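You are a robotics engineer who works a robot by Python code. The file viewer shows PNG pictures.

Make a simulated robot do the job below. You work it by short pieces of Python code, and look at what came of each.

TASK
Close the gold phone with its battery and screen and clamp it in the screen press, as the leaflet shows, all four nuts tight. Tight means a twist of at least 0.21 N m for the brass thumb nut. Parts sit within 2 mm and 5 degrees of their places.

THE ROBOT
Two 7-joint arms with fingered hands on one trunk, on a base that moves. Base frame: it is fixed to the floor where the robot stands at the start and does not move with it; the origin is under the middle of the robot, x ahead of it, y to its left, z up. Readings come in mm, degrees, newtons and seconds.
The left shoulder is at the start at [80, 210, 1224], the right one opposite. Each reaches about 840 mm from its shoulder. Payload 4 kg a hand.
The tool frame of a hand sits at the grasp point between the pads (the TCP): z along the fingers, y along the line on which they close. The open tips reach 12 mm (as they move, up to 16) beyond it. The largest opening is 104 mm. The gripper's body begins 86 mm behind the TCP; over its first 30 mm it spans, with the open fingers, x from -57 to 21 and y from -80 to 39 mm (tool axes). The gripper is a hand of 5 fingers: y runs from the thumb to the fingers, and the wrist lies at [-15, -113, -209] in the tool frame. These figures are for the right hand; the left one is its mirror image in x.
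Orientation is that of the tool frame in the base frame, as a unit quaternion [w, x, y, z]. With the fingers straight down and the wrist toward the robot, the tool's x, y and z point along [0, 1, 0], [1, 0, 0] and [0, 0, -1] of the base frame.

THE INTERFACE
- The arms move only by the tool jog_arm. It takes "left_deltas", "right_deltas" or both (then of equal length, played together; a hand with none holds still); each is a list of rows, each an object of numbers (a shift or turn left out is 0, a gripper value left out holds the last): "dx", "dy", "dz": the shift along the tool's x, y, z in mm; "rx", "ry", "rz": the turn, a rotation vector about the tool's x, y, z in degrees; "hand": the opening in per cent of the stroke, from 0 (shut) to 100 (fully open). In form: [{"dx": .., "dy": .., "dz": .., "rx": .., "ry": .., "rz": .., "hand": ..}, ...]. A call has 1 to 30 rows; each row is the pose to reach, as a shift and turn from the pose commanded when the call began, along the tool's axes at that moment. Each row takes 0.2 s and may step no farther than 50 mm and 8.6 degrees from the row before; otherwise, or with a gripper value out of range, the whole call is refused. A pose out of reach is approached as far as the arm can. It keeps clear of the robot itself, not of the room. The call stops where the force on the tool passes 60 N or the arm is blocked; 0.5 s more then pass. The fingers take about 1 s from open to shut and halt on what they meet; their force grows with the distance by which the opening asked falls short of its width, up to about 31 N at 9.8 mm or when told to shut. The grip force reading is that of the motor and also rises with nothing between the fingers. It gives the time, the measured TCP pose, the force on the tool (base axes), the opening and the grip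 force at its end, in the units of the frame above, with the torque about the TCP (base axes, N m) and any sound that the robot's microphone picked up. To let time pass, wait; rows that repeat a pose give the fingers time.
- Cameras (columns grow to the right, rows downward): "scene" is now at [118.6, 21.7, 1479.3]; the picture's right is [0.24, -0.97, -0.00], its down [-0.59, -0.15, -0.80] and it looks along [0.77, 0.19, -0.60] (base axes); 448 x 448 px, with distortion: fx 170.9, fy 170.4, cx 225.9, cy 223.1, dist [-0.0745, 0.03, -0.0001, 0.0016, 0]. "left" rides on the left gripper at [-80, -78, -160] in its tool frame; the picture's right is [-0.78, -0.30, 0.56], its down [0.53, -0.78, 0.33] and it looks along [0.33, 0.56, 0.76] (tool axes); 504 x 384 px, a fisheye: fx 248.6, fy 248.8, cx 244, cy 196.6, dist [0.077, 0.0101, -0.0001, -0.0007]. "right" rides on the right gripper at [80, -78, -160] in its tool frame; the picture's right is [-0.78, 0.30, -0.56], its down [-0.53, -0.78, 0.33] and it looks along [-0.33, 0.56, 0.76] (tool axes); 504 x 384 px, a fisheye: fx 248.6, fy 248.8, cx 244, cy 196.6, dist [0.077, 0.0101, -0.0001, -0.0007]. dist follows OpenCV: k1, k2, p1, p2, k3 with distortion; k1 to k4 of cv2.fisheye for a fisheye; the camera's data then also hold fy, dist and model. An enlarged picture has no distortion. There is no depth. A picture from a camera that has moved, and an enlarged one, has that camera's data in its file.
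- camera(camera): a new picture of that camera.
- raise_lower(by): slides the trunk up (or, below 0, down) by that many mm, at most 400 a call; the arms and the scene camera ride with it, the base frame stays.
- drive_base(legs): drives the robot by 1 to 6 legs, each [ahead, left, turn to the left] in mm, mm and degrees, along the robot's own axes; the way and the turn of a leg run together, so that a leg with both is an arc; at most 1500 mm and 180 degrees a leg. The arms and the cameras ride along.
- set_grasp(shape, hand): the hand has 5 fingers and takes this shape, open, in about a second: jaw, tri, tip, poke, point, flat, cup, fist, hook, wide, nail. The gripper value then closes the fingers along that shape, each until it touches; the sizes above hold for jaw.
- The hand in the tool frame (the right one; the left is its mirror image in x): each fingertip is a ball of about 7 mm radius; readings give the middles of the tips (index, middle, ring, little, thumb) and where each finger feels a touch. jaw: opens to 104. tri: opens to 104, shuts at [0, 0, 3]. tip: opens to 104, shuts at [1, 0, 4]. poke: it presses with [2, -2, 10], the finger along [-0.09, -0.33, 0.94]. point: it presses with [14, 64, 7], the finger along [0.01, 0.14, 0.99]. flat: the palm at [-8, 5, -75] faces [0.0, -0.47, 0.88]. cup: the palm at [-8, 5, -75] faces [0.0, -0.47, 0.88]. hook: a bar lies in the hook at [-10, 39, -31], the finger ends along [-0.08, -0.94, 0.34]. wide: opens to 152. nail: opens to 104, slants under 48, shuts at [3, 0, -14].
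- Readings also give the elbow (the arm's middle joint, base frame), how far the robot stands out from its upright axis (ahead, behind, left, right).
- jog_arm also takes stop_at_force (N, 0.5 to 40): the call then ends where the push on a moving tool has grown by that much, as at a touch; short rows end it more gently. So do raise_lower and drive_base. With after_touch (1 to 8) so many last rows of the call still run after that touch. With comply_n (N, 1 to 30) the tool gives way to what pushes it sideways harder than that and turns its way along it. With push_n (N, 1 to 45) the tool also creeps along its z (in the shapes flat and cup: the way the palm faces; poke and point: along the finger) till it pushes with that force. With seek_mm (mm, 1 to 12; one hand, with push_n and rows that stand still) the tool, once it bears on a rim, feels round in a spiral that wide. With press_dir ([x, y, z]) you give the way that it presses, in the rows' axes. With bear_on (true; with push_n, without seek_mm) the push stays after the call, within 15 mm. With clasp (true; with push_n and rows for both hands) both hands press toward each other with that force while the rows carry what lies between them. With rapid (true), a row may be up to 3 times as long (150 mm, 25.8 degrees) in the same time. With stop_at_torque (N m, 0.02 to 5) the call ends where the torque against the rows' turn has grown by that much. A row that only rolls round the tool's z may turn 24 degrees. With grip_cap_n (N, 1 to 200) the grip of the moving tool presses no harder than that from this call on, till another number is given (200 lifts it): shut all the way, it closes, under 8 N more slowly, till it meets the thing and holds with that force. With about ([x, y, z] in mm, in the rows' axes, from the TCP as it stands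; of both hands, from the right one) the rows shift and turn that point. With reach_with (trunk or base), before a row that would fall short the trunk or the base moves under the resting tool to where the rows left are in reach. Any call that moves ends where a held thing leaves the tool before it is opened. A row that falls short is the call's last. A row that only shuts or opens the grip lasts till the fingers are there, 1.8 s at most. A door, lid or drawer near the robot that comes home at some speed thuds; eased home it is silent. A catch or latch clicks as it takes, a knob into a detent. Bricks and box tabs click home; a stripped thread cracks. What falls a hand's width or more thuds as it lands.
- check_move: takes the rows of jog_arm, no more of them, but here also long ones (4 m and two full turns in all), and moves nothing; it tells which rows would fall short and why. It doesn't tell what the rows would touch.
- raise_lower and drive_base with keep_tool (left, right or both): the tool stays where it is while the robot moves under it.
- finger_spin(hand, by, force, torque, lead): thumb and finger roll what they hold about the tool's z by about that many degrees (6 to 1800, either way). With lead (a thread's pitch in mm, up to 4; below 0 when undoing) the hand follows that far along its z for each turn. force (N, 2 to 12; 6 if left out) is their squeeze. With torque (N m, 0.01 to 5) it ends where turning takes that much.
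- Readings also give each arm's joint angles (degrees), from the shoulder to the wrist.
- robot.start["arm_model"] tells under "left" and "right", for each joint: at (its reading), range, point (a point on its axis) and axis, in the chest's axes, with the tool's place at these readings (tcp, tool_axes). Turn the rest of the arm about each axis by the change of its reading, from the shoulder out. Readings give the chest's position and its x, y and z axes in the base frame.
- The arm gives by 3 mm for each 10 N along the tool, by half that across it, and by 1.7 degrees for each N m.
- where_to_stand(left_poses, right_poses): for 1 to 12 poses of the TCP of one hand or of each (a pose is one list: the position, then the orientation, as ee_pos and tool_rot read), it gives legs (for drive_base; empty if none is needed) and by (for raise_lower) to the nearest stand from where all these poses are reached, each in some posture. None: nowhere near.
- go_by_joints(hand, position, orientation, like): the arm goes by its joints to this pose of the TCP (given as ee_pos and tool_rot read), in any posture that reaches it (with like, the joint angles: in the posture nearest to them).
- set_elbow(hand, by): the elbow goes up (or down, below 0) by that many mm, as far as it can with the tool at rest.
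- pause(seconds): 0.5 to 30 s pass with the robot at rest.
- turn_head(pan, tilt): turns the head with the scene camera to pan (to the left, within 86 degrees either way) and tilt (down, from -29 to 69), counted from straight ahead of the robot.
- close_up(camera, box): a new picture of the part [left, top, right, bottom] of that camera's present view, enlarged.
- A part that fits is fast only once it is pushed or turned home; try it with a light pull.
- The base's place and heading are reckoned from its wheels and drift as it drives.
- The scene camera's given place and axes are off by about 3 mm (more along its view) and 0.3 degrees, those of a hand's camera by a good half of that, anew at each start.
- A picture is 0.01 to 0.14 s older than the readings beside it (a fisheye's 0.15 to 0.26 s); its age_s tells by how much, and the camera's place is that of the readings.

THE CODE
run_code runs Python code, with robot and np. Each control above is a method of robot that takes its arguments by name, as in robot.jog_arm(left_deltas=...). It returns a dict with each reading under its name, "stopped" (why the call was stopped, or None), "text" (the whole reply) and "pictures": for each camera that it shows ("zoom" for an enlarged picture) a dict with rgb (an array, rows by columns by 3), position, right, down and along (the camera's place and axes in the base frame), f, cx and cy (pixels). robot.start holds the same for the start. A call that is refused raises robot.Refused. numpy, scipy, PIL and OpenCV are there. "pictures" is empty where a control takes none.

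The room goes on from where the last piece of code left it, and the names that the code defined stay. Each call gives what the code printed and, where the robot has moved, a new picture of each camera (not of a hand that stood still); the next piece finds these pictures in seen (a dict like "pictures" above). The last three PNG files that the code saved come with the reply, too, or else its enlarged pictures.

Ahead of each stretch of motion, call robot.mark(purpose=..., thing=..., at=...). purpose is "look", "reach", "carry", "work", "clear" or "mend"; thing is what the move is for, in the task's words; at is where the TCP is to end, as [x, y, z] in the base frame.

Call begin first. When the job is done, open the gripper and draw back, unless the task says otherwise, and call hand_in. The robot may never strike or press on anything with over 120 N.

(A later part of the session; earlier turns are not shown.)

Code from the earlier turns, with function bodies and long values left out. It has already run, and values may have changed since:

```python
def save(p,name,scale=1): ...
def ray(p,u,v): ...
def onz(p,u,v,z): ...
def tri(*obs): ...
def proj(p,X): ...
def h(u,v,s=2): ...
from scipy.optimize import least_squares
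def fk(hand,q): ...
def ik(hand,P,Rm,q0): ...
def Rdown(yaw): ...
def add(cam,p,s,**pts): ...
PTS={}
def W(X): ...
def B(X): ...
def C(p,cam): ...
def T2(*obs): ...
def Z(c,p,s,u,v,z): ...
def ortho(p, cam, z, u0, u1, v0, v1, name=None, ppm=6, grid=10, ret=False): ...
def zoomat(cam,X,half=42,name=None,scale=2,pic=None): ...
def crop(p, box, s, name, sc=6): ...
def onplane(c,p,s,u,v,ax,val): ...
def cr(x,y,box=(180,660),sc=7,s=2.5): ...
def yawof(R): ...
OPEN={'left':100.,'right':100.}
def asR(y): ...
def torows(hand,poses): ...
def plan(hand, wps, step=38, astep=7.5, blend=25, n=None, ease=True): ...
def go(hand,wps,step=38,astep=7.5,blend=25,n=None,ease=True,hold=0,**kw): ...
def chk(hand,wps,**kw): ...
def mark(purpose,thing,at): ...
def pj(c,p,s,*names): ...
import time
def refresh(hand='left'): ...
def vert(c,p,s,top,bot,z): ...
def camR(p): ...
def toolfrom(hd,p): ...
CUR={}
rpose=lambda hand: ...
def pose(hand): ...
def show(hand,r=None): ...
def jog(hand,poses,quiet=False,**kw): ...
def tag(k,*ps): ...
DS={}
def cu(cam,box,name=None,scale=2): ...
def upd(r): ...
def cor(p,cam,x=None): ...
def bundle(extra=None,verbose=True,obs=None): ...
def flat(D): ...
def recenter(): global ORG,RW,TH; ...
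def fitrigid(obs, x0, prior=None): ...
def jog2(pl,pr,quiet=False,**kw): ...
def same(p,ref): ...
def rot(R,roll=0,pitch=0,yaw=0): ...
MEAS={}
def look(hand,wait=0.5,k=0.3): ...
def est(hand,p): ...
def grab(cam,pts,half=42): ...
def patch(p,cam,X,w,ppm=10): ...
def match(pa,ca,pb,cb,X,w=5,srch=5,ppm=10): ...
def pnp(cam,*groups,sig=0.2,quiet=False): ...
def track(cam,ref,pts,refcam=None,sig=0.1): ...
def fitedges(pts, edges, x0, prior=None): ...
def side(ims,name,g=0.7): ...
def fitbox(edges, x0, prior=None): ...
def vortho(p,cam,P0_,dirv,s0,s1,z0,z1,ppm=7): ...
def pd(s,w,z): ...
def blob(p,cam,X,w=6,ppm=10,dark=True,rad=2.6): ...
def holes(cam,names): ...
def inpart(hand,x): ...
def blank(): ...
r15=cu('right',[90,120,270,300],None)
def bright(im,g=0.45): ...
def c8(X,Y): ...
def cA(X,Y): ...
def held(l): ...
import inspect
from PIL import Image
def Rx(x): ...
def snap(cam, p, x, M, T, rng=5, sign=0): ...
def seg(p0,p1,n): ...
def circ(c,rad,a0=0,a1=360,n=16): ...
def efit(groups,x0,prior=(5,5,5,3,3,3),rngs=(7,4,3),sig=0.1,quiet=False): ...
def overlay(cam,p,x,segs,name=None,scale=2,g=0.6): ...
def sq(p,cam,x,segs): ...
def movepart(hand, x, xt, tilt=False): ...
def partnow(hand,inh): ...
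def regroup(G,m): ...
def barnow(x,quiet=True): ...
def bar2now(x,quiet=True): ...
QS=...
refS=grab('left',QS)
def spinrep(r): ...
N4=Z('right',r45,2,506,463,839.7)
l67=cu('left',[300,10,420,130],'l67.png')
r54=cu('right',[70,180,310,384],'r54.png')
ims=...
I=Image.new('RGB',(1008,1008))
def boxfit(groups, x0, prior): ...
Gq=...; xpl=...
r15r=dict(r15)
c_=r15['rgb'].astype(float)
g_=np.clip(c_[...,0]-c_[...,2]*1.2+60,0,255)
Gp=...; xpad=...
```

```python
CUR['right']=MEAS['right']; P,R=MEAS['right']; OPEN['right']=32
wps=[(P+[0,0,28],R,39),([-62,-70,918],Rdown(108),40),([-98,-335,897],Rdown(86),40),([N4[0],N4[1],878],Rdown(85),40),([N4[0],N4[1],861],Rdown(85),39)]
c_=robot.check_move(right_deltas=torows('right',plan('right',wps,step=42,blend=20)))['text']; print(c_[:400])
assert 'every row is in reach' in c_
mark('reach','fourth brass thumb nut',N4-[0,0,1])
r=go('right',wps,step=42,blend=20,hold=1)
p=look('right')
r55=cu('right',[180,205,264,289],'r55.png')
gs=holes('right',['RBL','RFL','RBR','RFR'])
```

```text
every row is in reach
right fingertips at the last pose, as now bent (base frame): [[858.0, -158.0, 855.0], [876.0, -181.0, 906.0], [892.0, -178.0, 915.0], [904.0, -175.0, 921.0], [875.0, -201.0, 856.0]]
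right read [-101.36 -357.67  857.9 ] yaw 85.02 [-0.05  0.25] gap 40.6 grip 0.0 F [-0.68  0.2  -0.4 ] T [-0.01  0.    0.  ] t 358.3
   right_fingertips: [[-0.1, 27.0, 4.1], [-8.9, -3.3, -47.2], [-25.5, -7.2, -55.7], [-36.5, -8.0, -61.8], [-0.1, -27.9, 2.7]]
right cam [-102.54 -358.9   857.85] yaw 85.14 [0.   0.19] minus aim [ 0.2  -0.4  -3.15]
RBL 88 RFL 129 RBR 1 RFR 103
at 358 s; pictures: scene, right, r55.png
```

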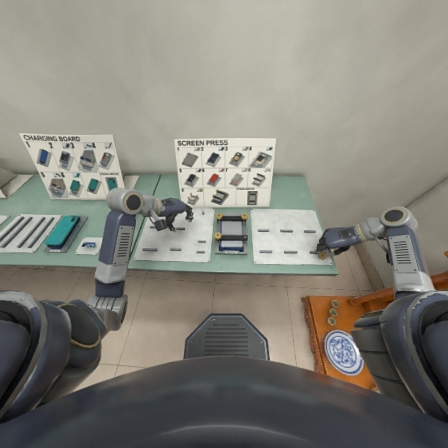

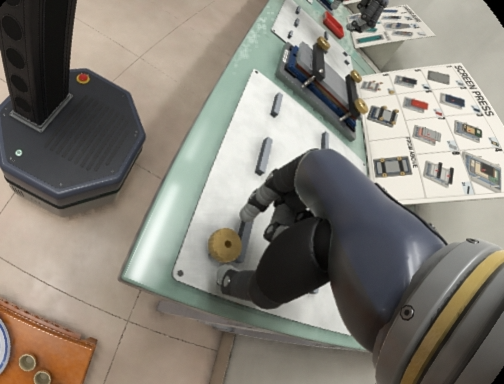

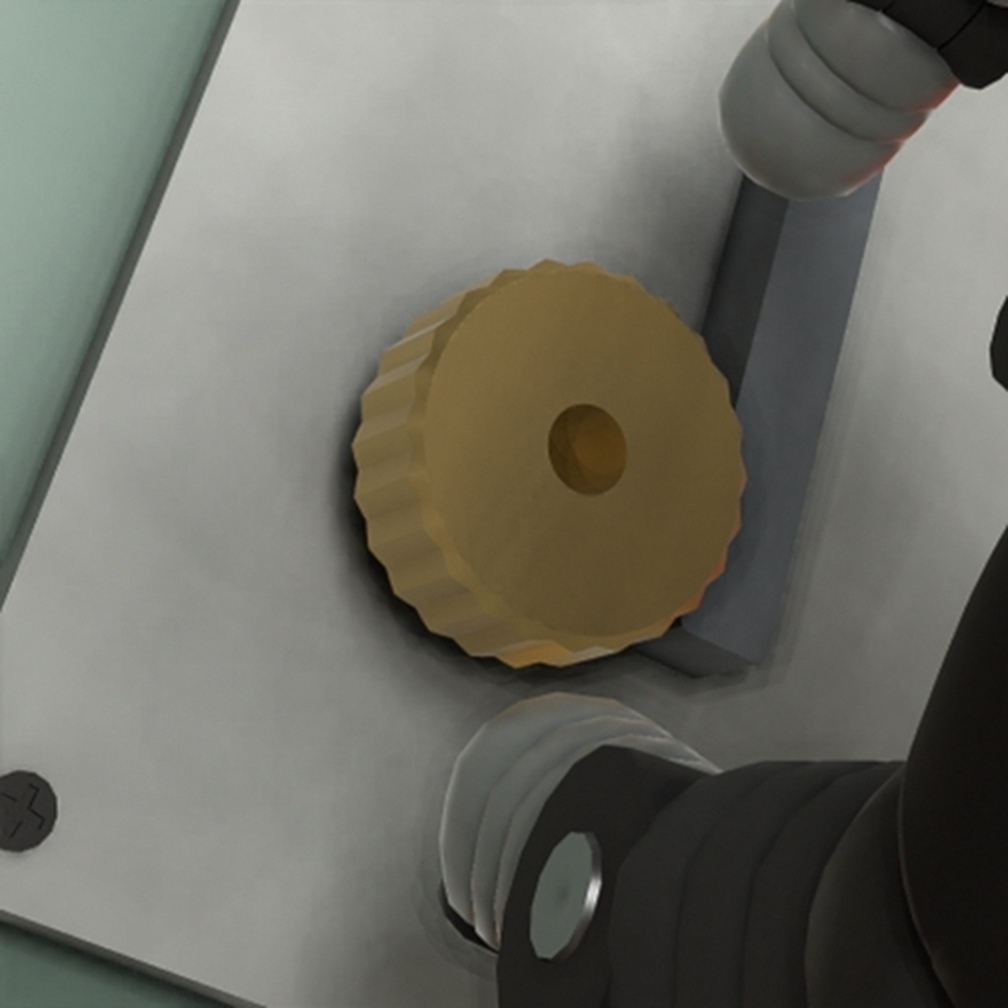

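```python
pnp('right',*gs); est('right',r55)
N4=Z('right',r55,2,587,449,839.7); P,R=MEAS['right']; print(N4,'in tool',R.T@(N4-P))
print('rest edge',Z('right',r55,2,787,203,833.5),Z('right',r55,2,742,400,833.5))
QR={n:W(PTS[n]) for n in ('RBL','RFL','RFR','NBR')}; QR['k2']=np.array([-85,-165,833.5])
refR=grab('right',QR)
CUR['right']=MEAS['right']
Rt=Rdown(86); Pt=N4-Rt@np.array([0.3,-0.3,-0.8])
r=go('right',[(Pt,Rt,37)],n=3,hold=1,stop_at_force=5)
time.sleep(.4)
track('right',refR,QR)
P,R=MEAS['right']; print('nut in tool',R.T@(N4-P))
blank()
```

```text
right pnp [-0.38  0.82 -0.19  0.02 -0.04 -0.04] res [0.12 0.05 0.12]
right est [-102.64 -359.72  857.46] yaw 85.20 aim [-102.74 -358.49  861.  ]
[-103.14 -358.3   839.7 ] in tool [ 0.61  1.32 17.77]
rest edge [ -88.8  -329.19  833.5 ] [ -88.34 -346.55  833.5 ]
right read [-100.49 -355.98  840.2 ] yaw 86.07 [-0.25 -0.06] gap 40.3 grip 0.1 F [-0.94  0.1   0.6 ] T [-0.   -0.01  0.  ] t 359.5
   right_fingertips: [[-0.1, 27.0, 4.1], [-8.9, -3.3, -47.2], [-25.5, -7.2, -55.7], [-36.5, -8.0, -61.8], [-0.3, -26.8, 2.6]]
[('RBL', 0.45), ('RFL', 0.0), ('RFR', 1.0), ('NBR', 0.0), ('k2', 1.0)]
right pnp [ 1.1  -0.24 -0.73 -0.03  0.1   0.12] res [0.71 0.98]
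right est [-101.53 -357.17  841.63] yaw 86.03 aim [-102.82 -358.02  838.9 ]
nut in tool [ 1.52 -1.23  1.94]
at 360 s; pictures: scene, right, z.png
```

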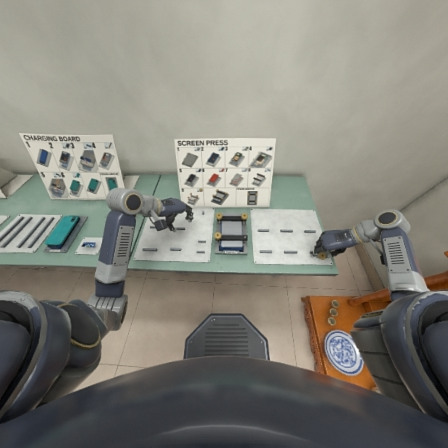

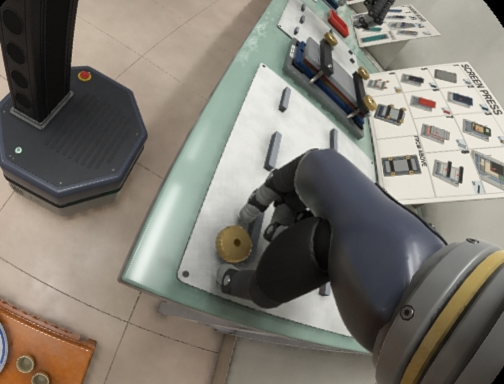

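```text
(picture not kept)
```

```python
gs=holes('right',['RBL','RFL','RFR']); pnp('right',*gs); est('right',gs[0][0])
P,R=MEAS['right']; print('nut in tool',R.T@(N4-P))
r56=cu('right',[195,200,279,284],'r56.png')
print(proj(cor(r56,'right'),B(N4))[0]*2)
```

```text
RBL 81 RFL 131 RFR 85 right pnp [ 2.07  0.32 -1.62 -0.05  0.11  0.16] res [0.28 0.25 1.82]
right est [-100.77 -357.91  842.66] yaw 85.98 aim [-102.82 -358.02  838.9 ]
nut in tool [ 2.33 -0.54  2.97]
[486.82 484.02]
at 360 s; pictures: r56.png
```

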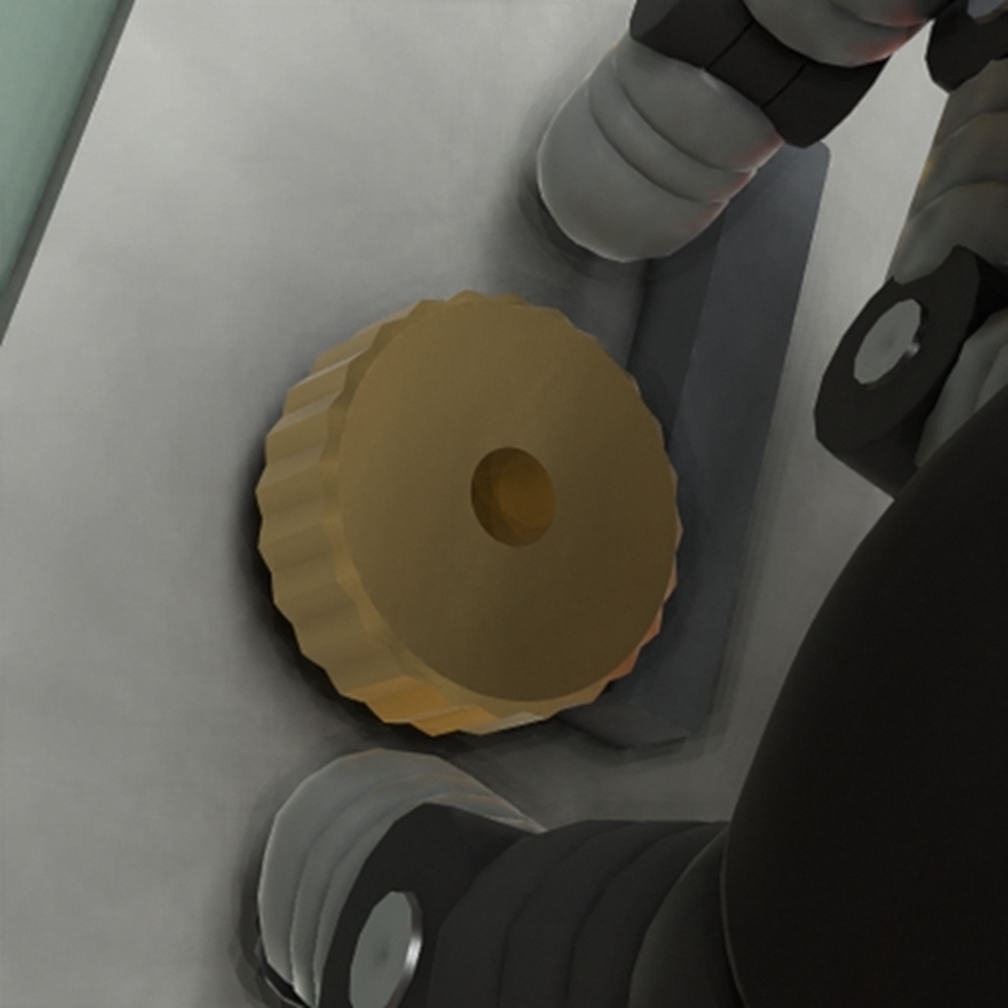

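```python
rz=zoomat('right',W(PTS['RFR']),name='o1.png')
A=rz['rgb'].astype(float).mean(2); u0,v0=proj(cor(rz,'right'),PTS['RFR'])[0]
yy,xx=np.mgrid[:504,:504]; m_=(np.hypot(xx-u0,yy-v0)<45); th=(np.percentile(A[m_],5)+np.percentile(A[m_],90))/2; mm=m_&(A<th); uvF=(xx[mm].mean(),yy[mm].mean()); print(np.array(uvF)*2,mm.sum())
pnp('right',gs[0],gs[1],(rz,1,{'RFR':uvF}),(r56,2,{tuple(N4):(513,496)})); est('right',r56)
P,R=MEAS['right']; print('nut in tool',R.T@(N4-P))
```

```text
[502.02 467.67] 1990
right pnp [ 2.6   0.24 -1.14 -0.04  0.09  0.12] res [0.55 0.23 0.19 2.25]
right est [-100.28 -357.45  842.58] yaw 86.03 aim [-102.82 -358.02  838.9 ]
nut in tool [ 2.79 -1.04  2.89]
at 360 s; pictures: o1.png
```

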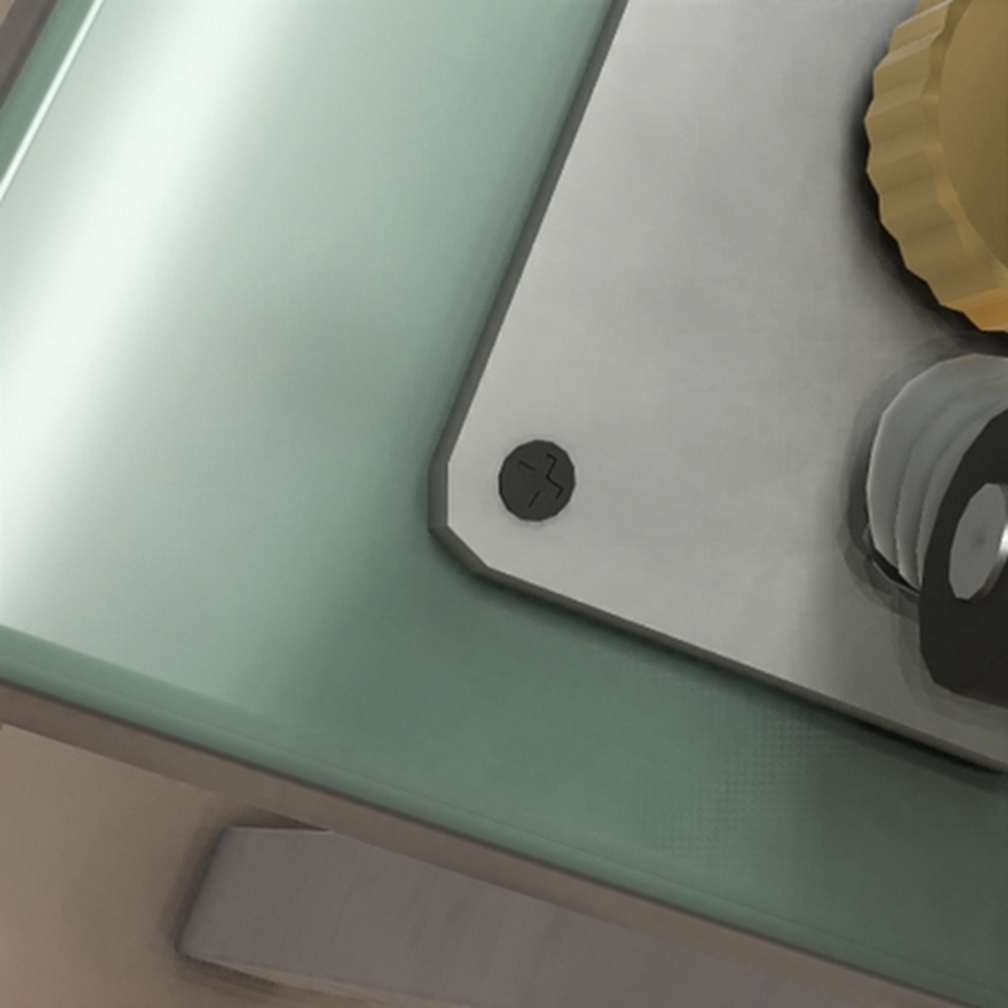

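```python
pnp('right',(rz,2,{'RFR':(537,480)}),(r56,2,{tuple(N4):(513,496)})); est('right',r56)
P,R=MEAS['right']; print('nut in tool',R.T@(N4-P))
ra=zoomat('right',W(PTS['RFL']),name='o1.png'); rb=zoomat('right',W(PTS['RBL']),name='o2.png')
print(proj(cor(ra,'right'),PTS['RFL'])[0]*2,proj(cor(rb,'right'),PTS['RBL'])[0]*2)
```

```text
right pnp [ 0.44 -0.15 -0.06 -0.    0.01  0.01] res [0.17 0.18]
right est [-101.98 -357.04  840.62] yaw 86.15 aim [-102.82 -358.02  838.9 ]
nut in tool [ 1.07 -1.33  0.92]
[483.71 566.02] [449.9  541.95]
at 360 s; pictures: o1.png, o2.png
```

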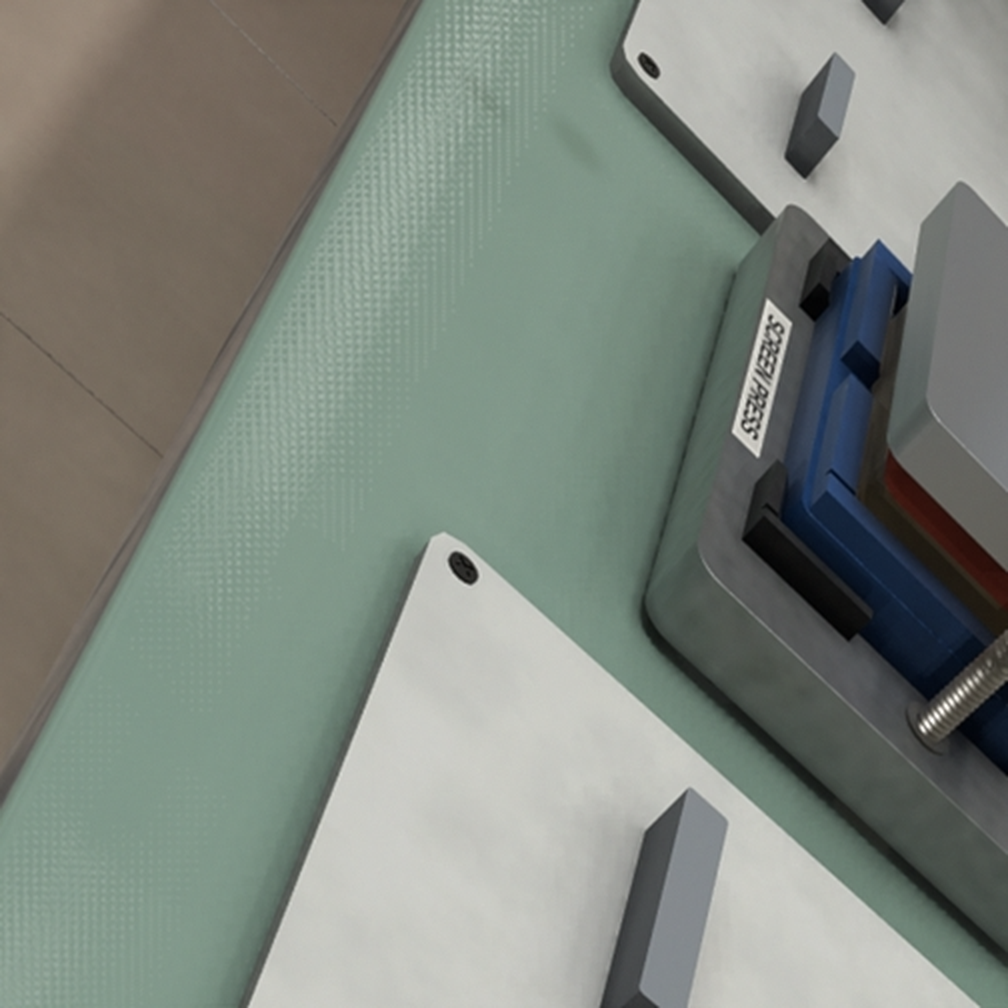

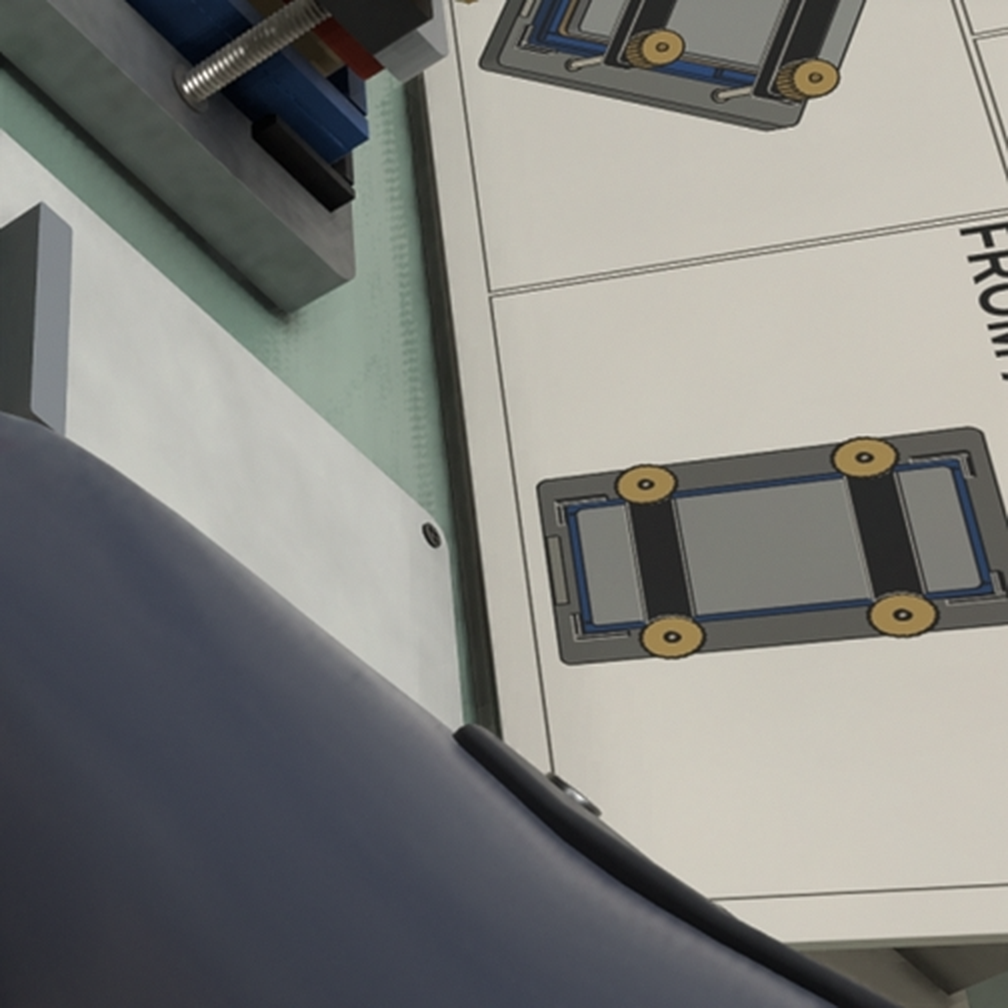

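```python
src=inspect.getsource(pnp).replace("def pnp(cam,*groups,sig=0.2,quiet=False):","def pnp(cam,*groups,sig=0.2,quiet=False,rp=.07):").replace("np.array([1,1,1,.07,.07,.07])","np.array([1.5,1.5,1.5,rp,rp,rp] if rp>.1 else [1,1,1,rp,rp,rp])")
exec(src)
pnp('right',(rz,2,{'RFR':(537,480)}),(r56,2,{tuple(N4):(513,496)}),(ra,2,{'RFL':(464,567),'LFR':(649,65)}),(rb,2,{'RBL':(431,534)}),rp=.5); est('right',r56)
P,R=MEAS['right']; nt=R.T@(N4-P); print('nut in tool',nt,np.degrees(R[:2,2]))
blank()
```

```text
right pnp [-0.39  0.15 -0.38  0.04  0.4   0.46] res [0.02 0.05 0.02 0.02 0.02]
right est [-101.87 -357.24  840.88] yaw 85.71 aim [-102.82 -358.02  838.9 ]
nut in tool [ 1.18 -1.15  1.18] [-0.12  0.19]
at 360 s; pictures: z.png
```

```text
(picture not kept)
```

```python
CUR['right']=MEAS['right']; P,R=MEAS['right']
Pt=P+R@np.array([0.6,-0.6,1.9])
r=jog('right',[(Pt,R,35),(Pt,R,0),(Pt,R,0)],grip_cap_n=12)
time.sleep(.4)
rz=zoomat('right',W(PTS['RFR']),name='o1.png')
r57=cu('right',[195,200,279,284],'r57.png')
```

```text
right read [-100.13 -357.13  839.1 ] yaw 86.07 [-0.25 -0.06] gap 20.9 grip 5.7 F [-0.1   0.26  0.7 ] T [0.02 0.05 0.02] t 361.4
   right_mean force: [-0.17, -0.16, -0.03]
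   right_fingertips: [[-0.8, 18.2, 4.9], [-7.8, -3.4, -52.9], [-25.1, -6.4, -60.5], [-36.2, -8.4, -66.7], [0.6, -19.8, 2.7]]
   right_touch: [[0.5, 13.3, 3.2], -, -, -, [2.2, -14.0, 3.3]]
at 361 s; pictures: scene, right, o1.png, r57.png
```

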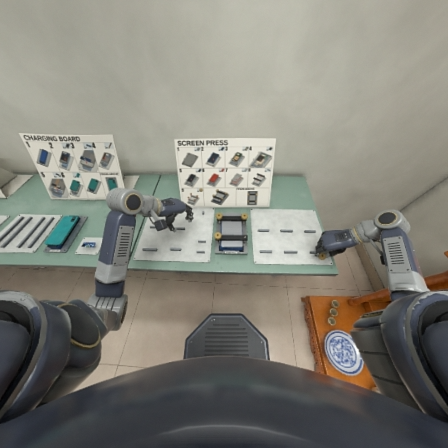

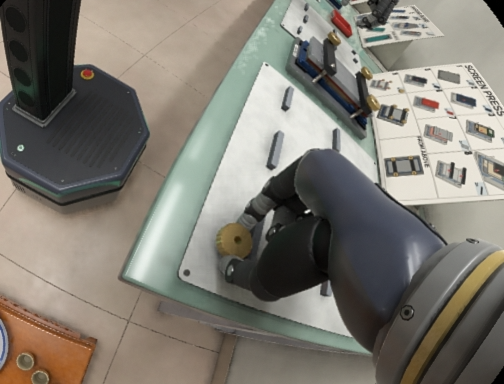

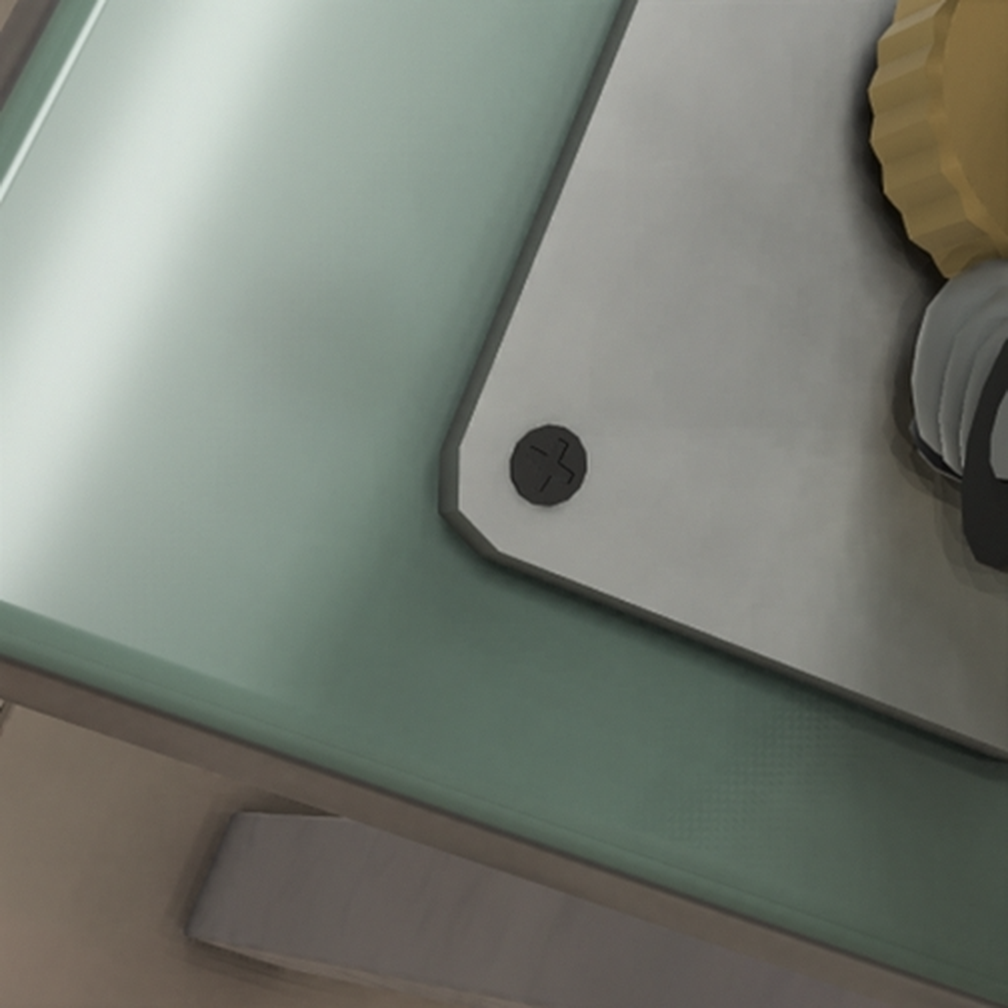

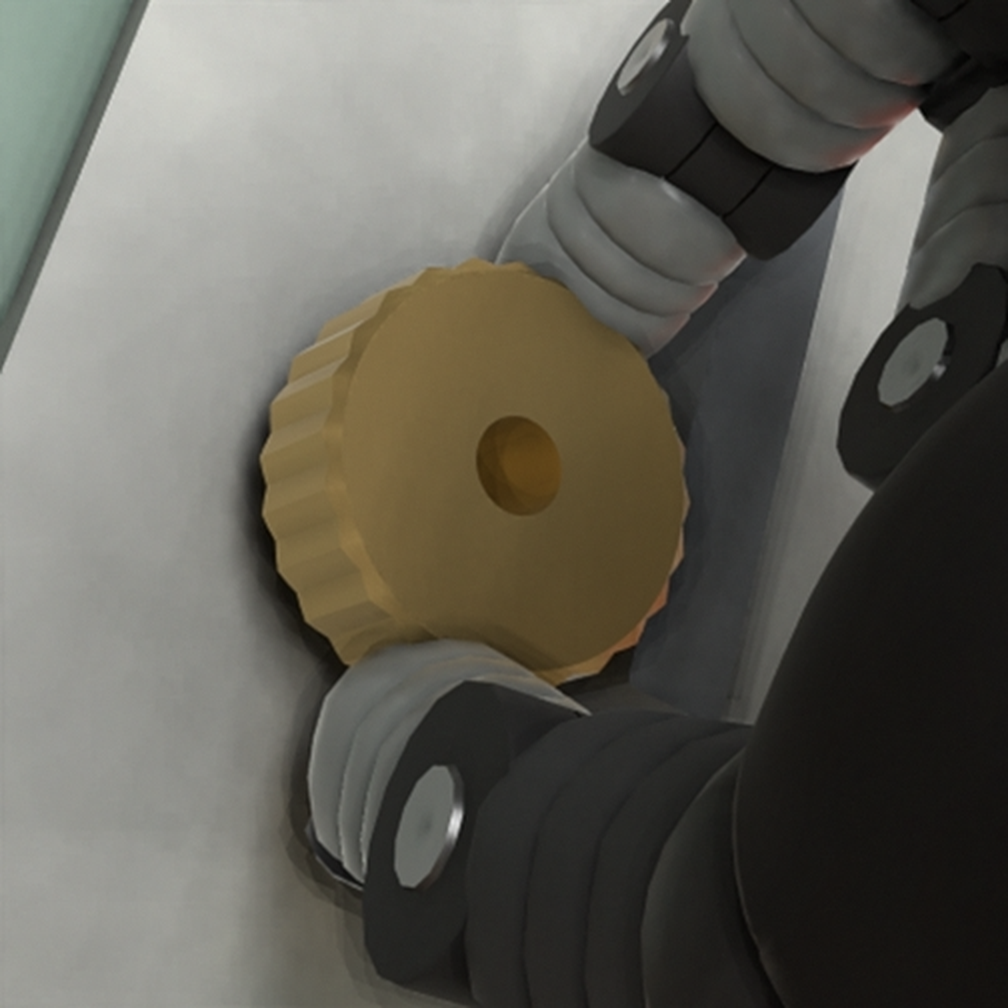

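```python
gs=holes('right',['RBL','RFL','LFR'])
pnp('right',(rz,2,{'RFR':(548,465)}),*gs,rp=.5); est('right',r57)
P,R=MEAS['right']; N4b=Z('right',r57,2,518,466,839.7); nin=R.T@(N4b-P); print(N4b,'nut in tool',nin)
rr=robot.camera(camera='right'); print({k:rr[k] for k in rr if k.startswith('right_') and k not in('right_joint angles',)})
blank()
```

```text
RBL 89 RFL 128 LFR 106 right pnp [ 0.21  0.79 -0.17  0.05 -0.02  0.11] res [0.12 0.14 0.09 0.08]
right est [-101.81 -357.53  838.64] yaw 86.20 aim [-102.52 -357.78  838.98]
[-104.43 -357.56  839.7 ] nut in tool [ 2.61 -0.2  -1.06]
{}
at 361 s; pictures: z.png
```

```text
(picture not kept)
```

```python
CUR['right']=MEAS['right']; P,R=MEAS['right']
mark('mend','fourth brass thumb nut, pinched off centre',N4b-[0,0,1])
Pt=P+R@np.array([1.9,0,0])
r=jog('right',[(P,R,33),(Pt,R,34),(Pt,R,34),(Pt,R,0),(Pt,R,0),(Pt,R,0)],grip_cap_n=12)
time.sleep(.4)
rz=zoomat('right',W(PTS['RFR']),name='o1.png')
r57=cu('right',[195,200,279,284],'r57.png')
```

```text
right read [-102.49 -356.29  838.8 ] yaw 86.07 [-0.25 -0.06] gap 24.3 grip 12.2 F [ 0.05 -0.13  0.9 ] T [-0.02 -0.   -0.03] t 364.8
   right_mean force: [0.09, 0.08, -0.11]
   right_fingertips: [[0.3, 19.1, 3.4], [-8.8, -3.1, -57.1], [-23.6, -6.1, -64.6], [-36.3, -7.2, -69.0], [-0.7, -17.9, 3.8]]
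   right_touch: [[0.6, 15.0, 3.9], -, -, -, [-1.0, -13.7, 2.5]]
at 365 s; pictures: scene, right, o1.png, r57.png
```

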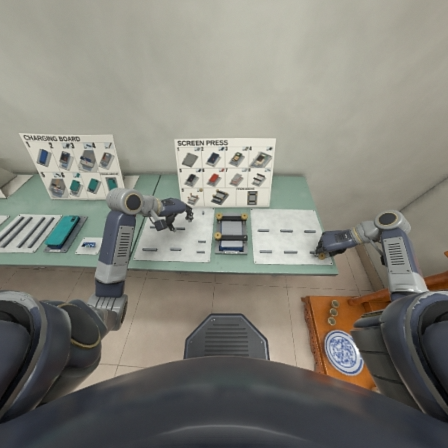

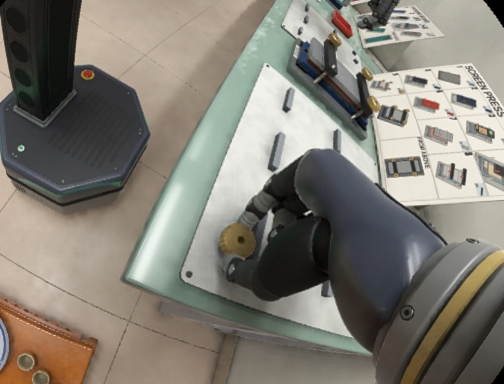

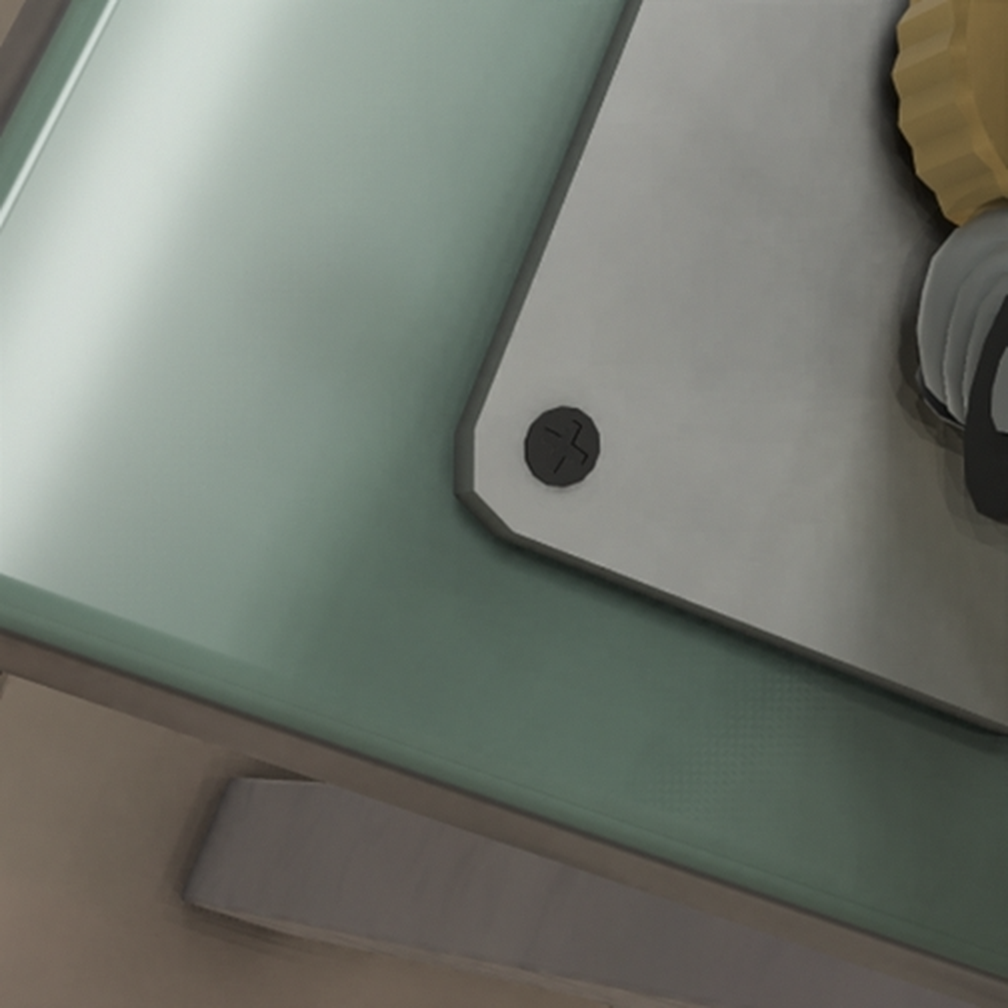

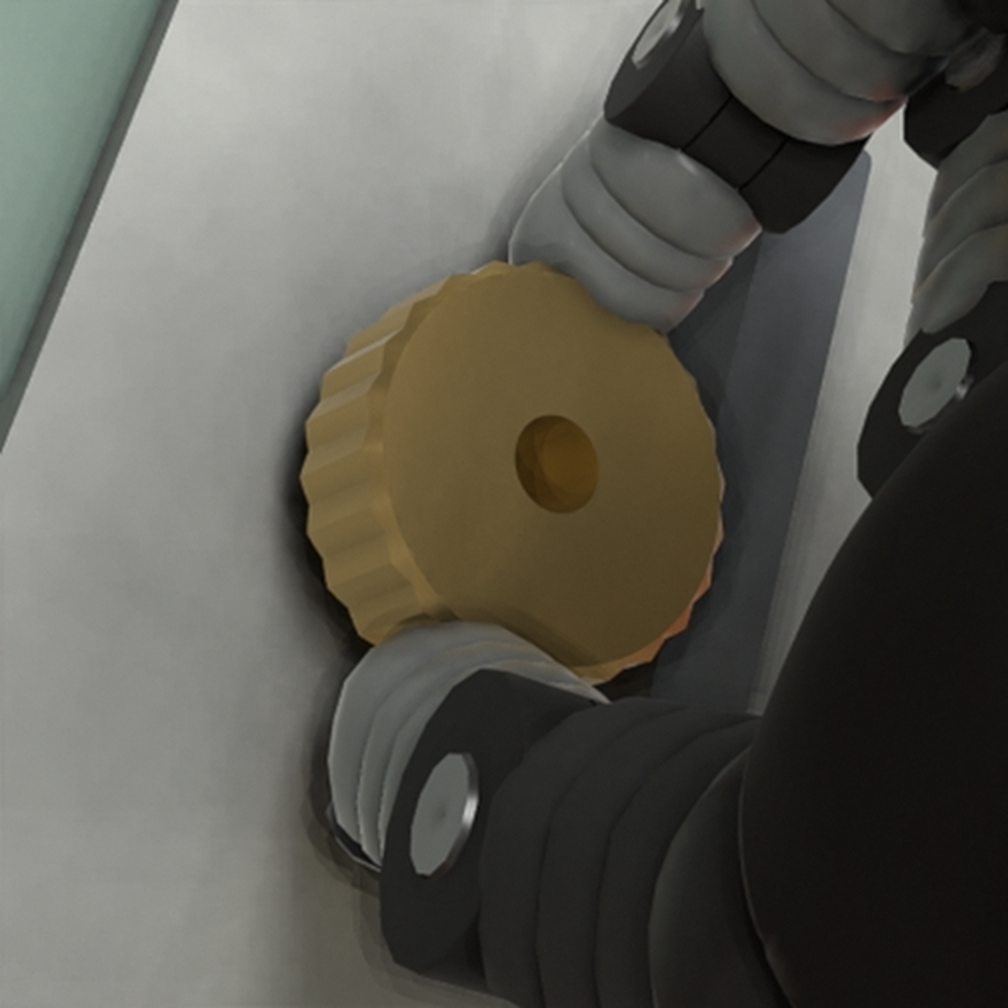

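```python
gs=holes('right',['RBL','RFL','LFR'])
pnp('right',(rz,2,{'RFR':(562,446)}),*gs,rp=.5); est('right',r57)
P,R=MEAS['right']; N4b=Z('right',r57,2,557,464,839.7); nin=R.T@(N4b-P); print(N4b,'nut in tool',nin)
CUR['right']=MEAS['right']
SFR=np.array([-48.1,-53.0,879.3]); Rt=Rdown(45)
Pt=SFR+[0,0,14+6]-Rt@nin
wps=[(P+[-1,2,30],R,None),([-75,-200,906],Rdown(60),None),([-52,-75,910],Rt,None),(Pt+[0,0,10],Rt,None),(Pt,Rt,None)]
c_=robot.check_move(right_deltas=torows('right',plan('right',wps,step=34,blend=22)))['text']; assert 'every row is in reach' in c_
mark('carry','fourth brass thumb nut',Pt-[0,0,7])
r=go('right',wps,step=34,blend=22,hold=1)
p=look('right')
r58=cu('right',[195,200,279,284],'r58.png')
track('left',refS,QS)
l68=zoomat('left',[-48,-53,885],name='l68.png')
r59=cu('right',[80,70,320,310],'r59.png')
```

```text
RBL 91 RFL 119 LFR 104 right pnp [-0.78  1.25 -0.62 -0.07  0.02 -0.03] res [0.07 0.06 0.03 0.02]
right est [-103.94 -357.34  839.19] yaw 86.20 aim [-103.71 -357.41  838.64]
[-103.51 -355.7   839.7 ] nut in tool [-0.32  1.67 -0.51]
right read [-46.82 -53.93 900.6 ] yaw 44.70 [0.07 0.51] gap 24.3 grip 11.7 F [-0.4  -0.15 -0.9 ] T [-0.   -0.01  0.03] t 368.4
   right_fingertips: [[0.3, 19.1, 3.4], [-8.4, -2.0, -58.8], [-25.1, -4.2, -66.3], [-36.3, -4.6, -70.8], [0.0, -17.8, 3.2]]
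   right_touch: [[1.5, 14.2, 4.4], -, -, -, [-1.1, -12.2, 3.0]]
right cam [-48.34 -55.25 900.07] yaw 44.76 [0.04 0.45] minus aim [ 1.17 -1.29  1.28]
[('LFR', 1.0), ('RBL', 0.99), ('lab2', 1.0), ('lab4', 1.0), ('gFL', 1.0), ('LBR', 1.0), ('RFL', 1.0), ('k', 1.0), ('cBL', 1.0)]
left pnp [ 0.09 -0.55 -0.82  0.05 -0.02 -0.02] res [0.02 0.09 0.11 0.06 0.08 0.06 0.07 0.15 0.08]
left est [-26.02 190.88 924.68] yaw -41.97 aim [-25. 190. 925.]
at 368 s; pictures: scene, right, r58.png, l68.png, r59.png
```

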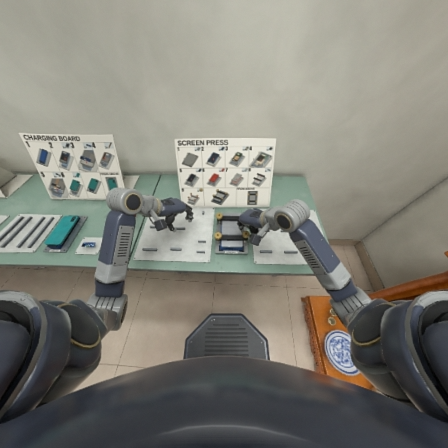

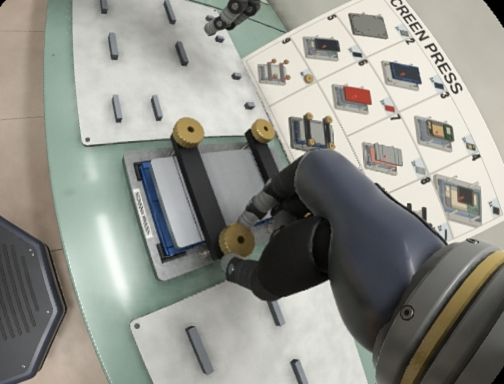

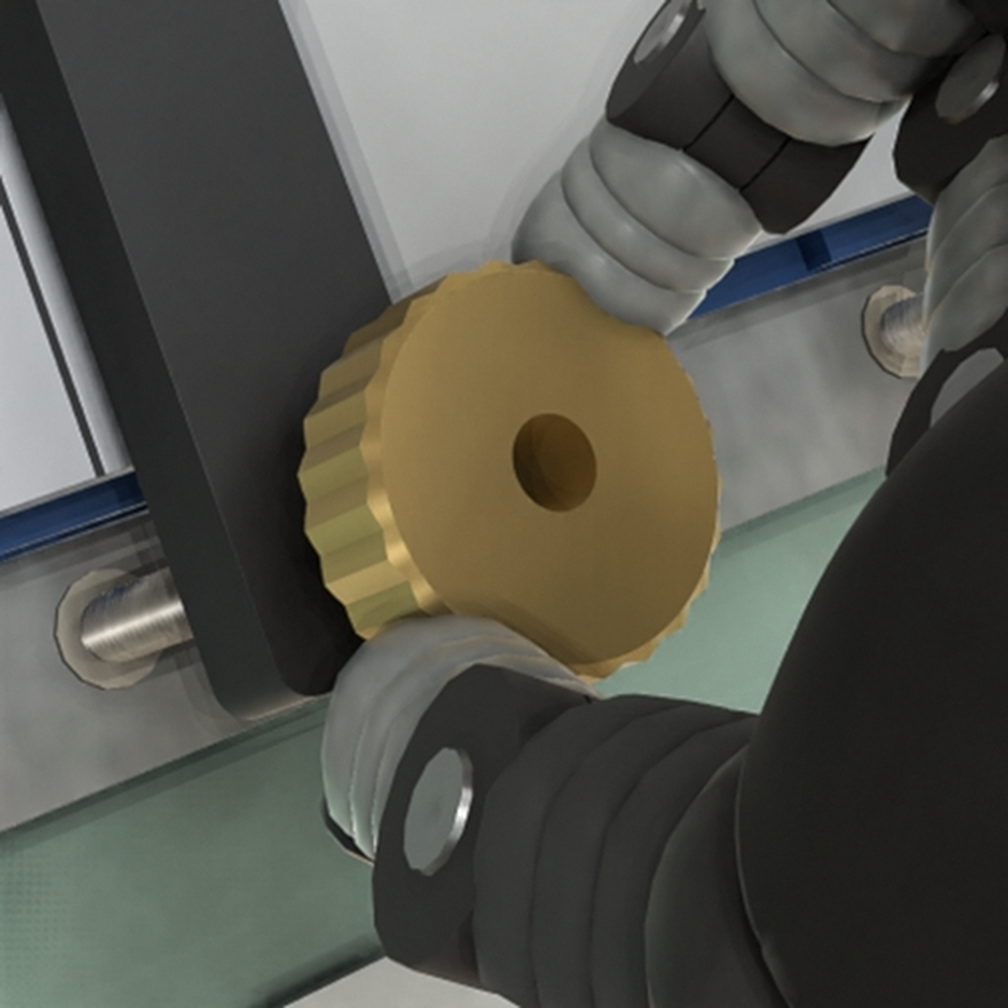

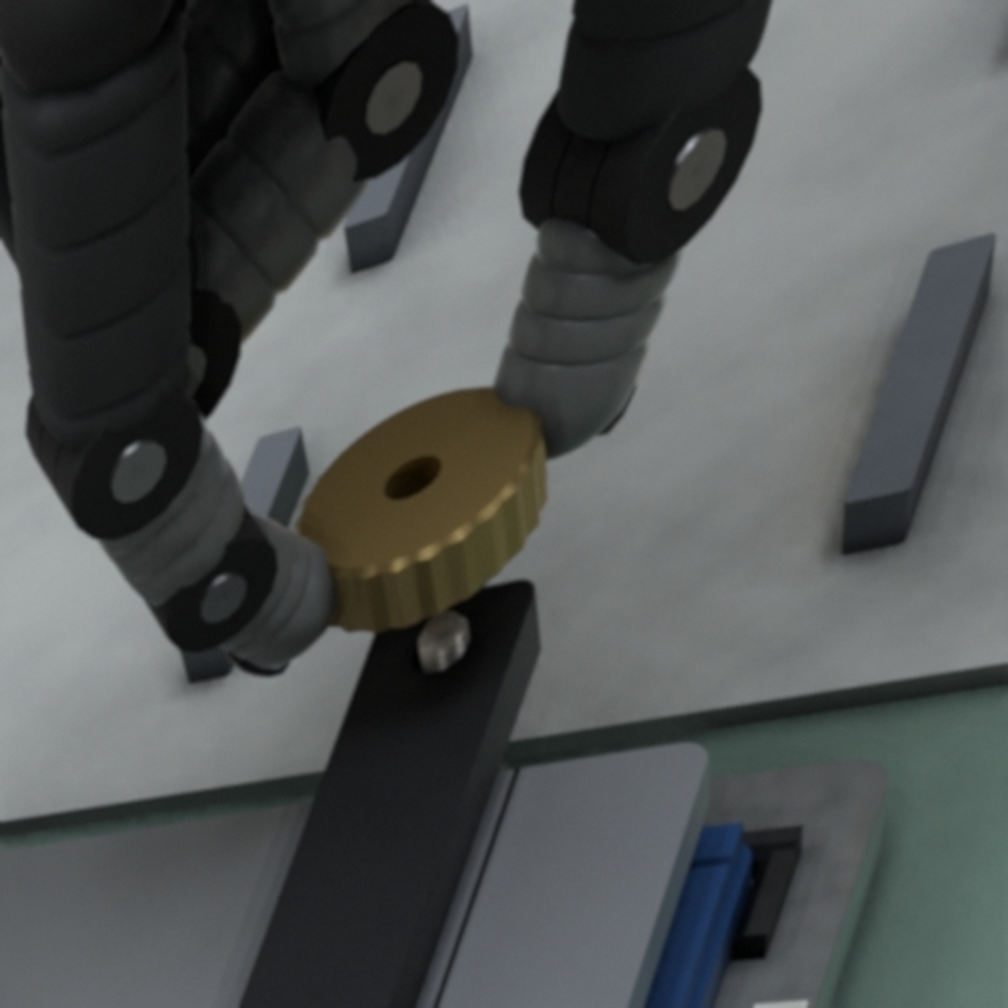

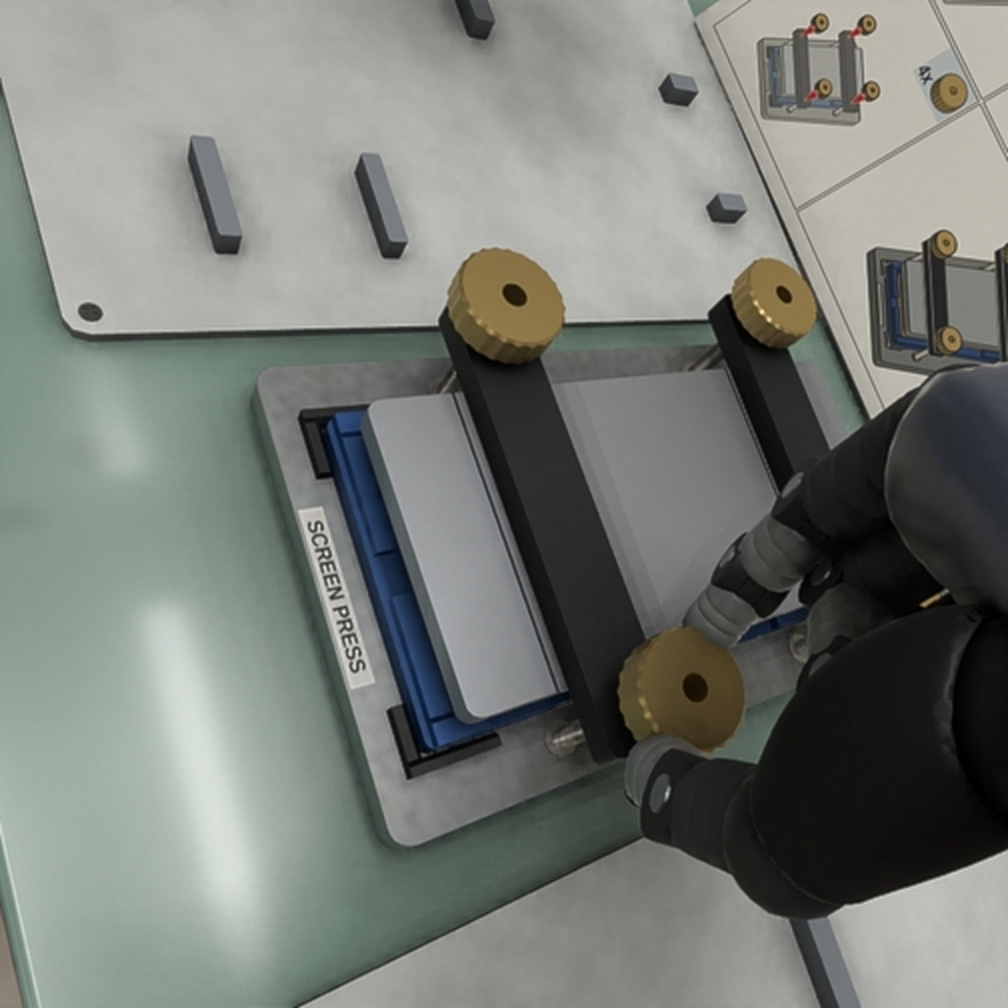

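```python
PTS['NFL']=B([-48.05,53.05,888.35])
QP={n:W(PTS[n]) for n in ('NFL','NBL','LFR','RFL','bFR','gFL','gFR','lab4')}; QP['k1']=np.array([106,193,833.6])
refP=grab('right',QP)
gs=[]
for n,rad,dk in (('RFL',2.6,True),('LFR',2.6,True)):
    uv,q=blob(refP[n],'right',W(PTS[n]),w=8,rad=rad,dark=dk); print(n,round(q))
    if q>12: gs.append((refP[n],1,{n:uv}))
pnp('right',(r58,2,{'bFR':(109,629)}),(r59,2,{'gFL':(303,412),'NFL':(514,294),'NBL':(784,294),'lab3':(320,507),'lab4':(298,511),'lab1':(375,684),'lab2':(352,690)}),*gs,rp=.3)
est('right',r58)
print('left sees tFR at',Z('left',l68,2,447,626,879.3))
Nn,e_=T2(('left',l68,2,413,477),('right',r58,2,555,462)); P,R=MEAS['right']; print(Nn,e_,'in tool',R.T@(Nn-P),'pred',P+R@nin)
xn=np.r_[Nn,0,0,0]
segs=[circ([0,0,0],3.05),circ([0,0,0],13,n=24),circ([0,0,-10],14,n=24),circ(SFR-Nn,2.05),circ(SFR-Nn-[0,0,3.3],3)]
overlay('left',l68,xn,segs,'o2.png',g=.7)
if max(e_)<0.5:
    CUR['right']=MEAS['right']; nin=R.T@(Nn-P)
    Rt=Rdown(45); Pt=SFR+[0,0,14+2]-Rt@nin
    ps=[(P+(Pt-P)*[.6,.6,.35],Rt,None),(P+(Pt-P)*[1,1,.75],Rt,None),(Pt,Rt,None)]
    r=jog('right',held(ps))
    time.sleep(.4)
    track('right',refP,QP)
    P,R=MEAS['right']; print('nut pred',P+R@nin)
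```

```text
RFL 92
LFR 117
right pnp [ 1.06 -1.01 -0.01  0.07 -0.14  0.13] res [0.27 1.19 0.19 0.14 0.34 0.31 0.27 0.07 0.41 0.15]
right est [-47.72 -54.27 900.76] yaw 44.74 aim [-49.51 -53.95 898.79]
left sees tFR at [-48.39 -53.4  879.3 ]
[-46.94 -53.18 902.15] [0.06, 0.06] in tool [ 0.24  1.33 -1.38] pred [-46.31 -53.33 901.28]
right read [-48.83 -53.03 893.3 ] yaw 45.29 [-0.01 -0.41] gap 24.3 grip 12.2 F [-0.01  0.22 -0.6 ] T [0.01 0.03 0.  ] t 369.4
   right_fingertips: [[0.3, 19.1, 3.4], [-8.4, -2.0, -58.8], [-25.1, -4.2, -66.3], [-36.3, -4.6, -70.8], [0.0, -17.8, 3.2]]
   right_touch: [[0.9, 15.5, 4.0], -, -, -, [-1.1, -12.4, 3.2]]
[('NFL', 1.0), ('NBL', 1.0), ('LFR', 1.0), ('RFL', 1.0), ('bFR', 0.99), ('gFL', 1.0), ('gFR', 1.0), ('lab4', 1.0), ('k1', 1.0)]
right pnp [ 0.14  0.9   1.99  0.01 -0.05  0.07] res [0.06 0.07 0.11 0.01 0.14 0.08 0.04 0.06 0.82]
right est [-49.46 -53.83 893.27] yaw 45.30 aim [-48.87 -54.11 893.92]
nut pred [-48.69 -52.71 894.64]
at 369 s; pictures: scene, right, o2.png
```

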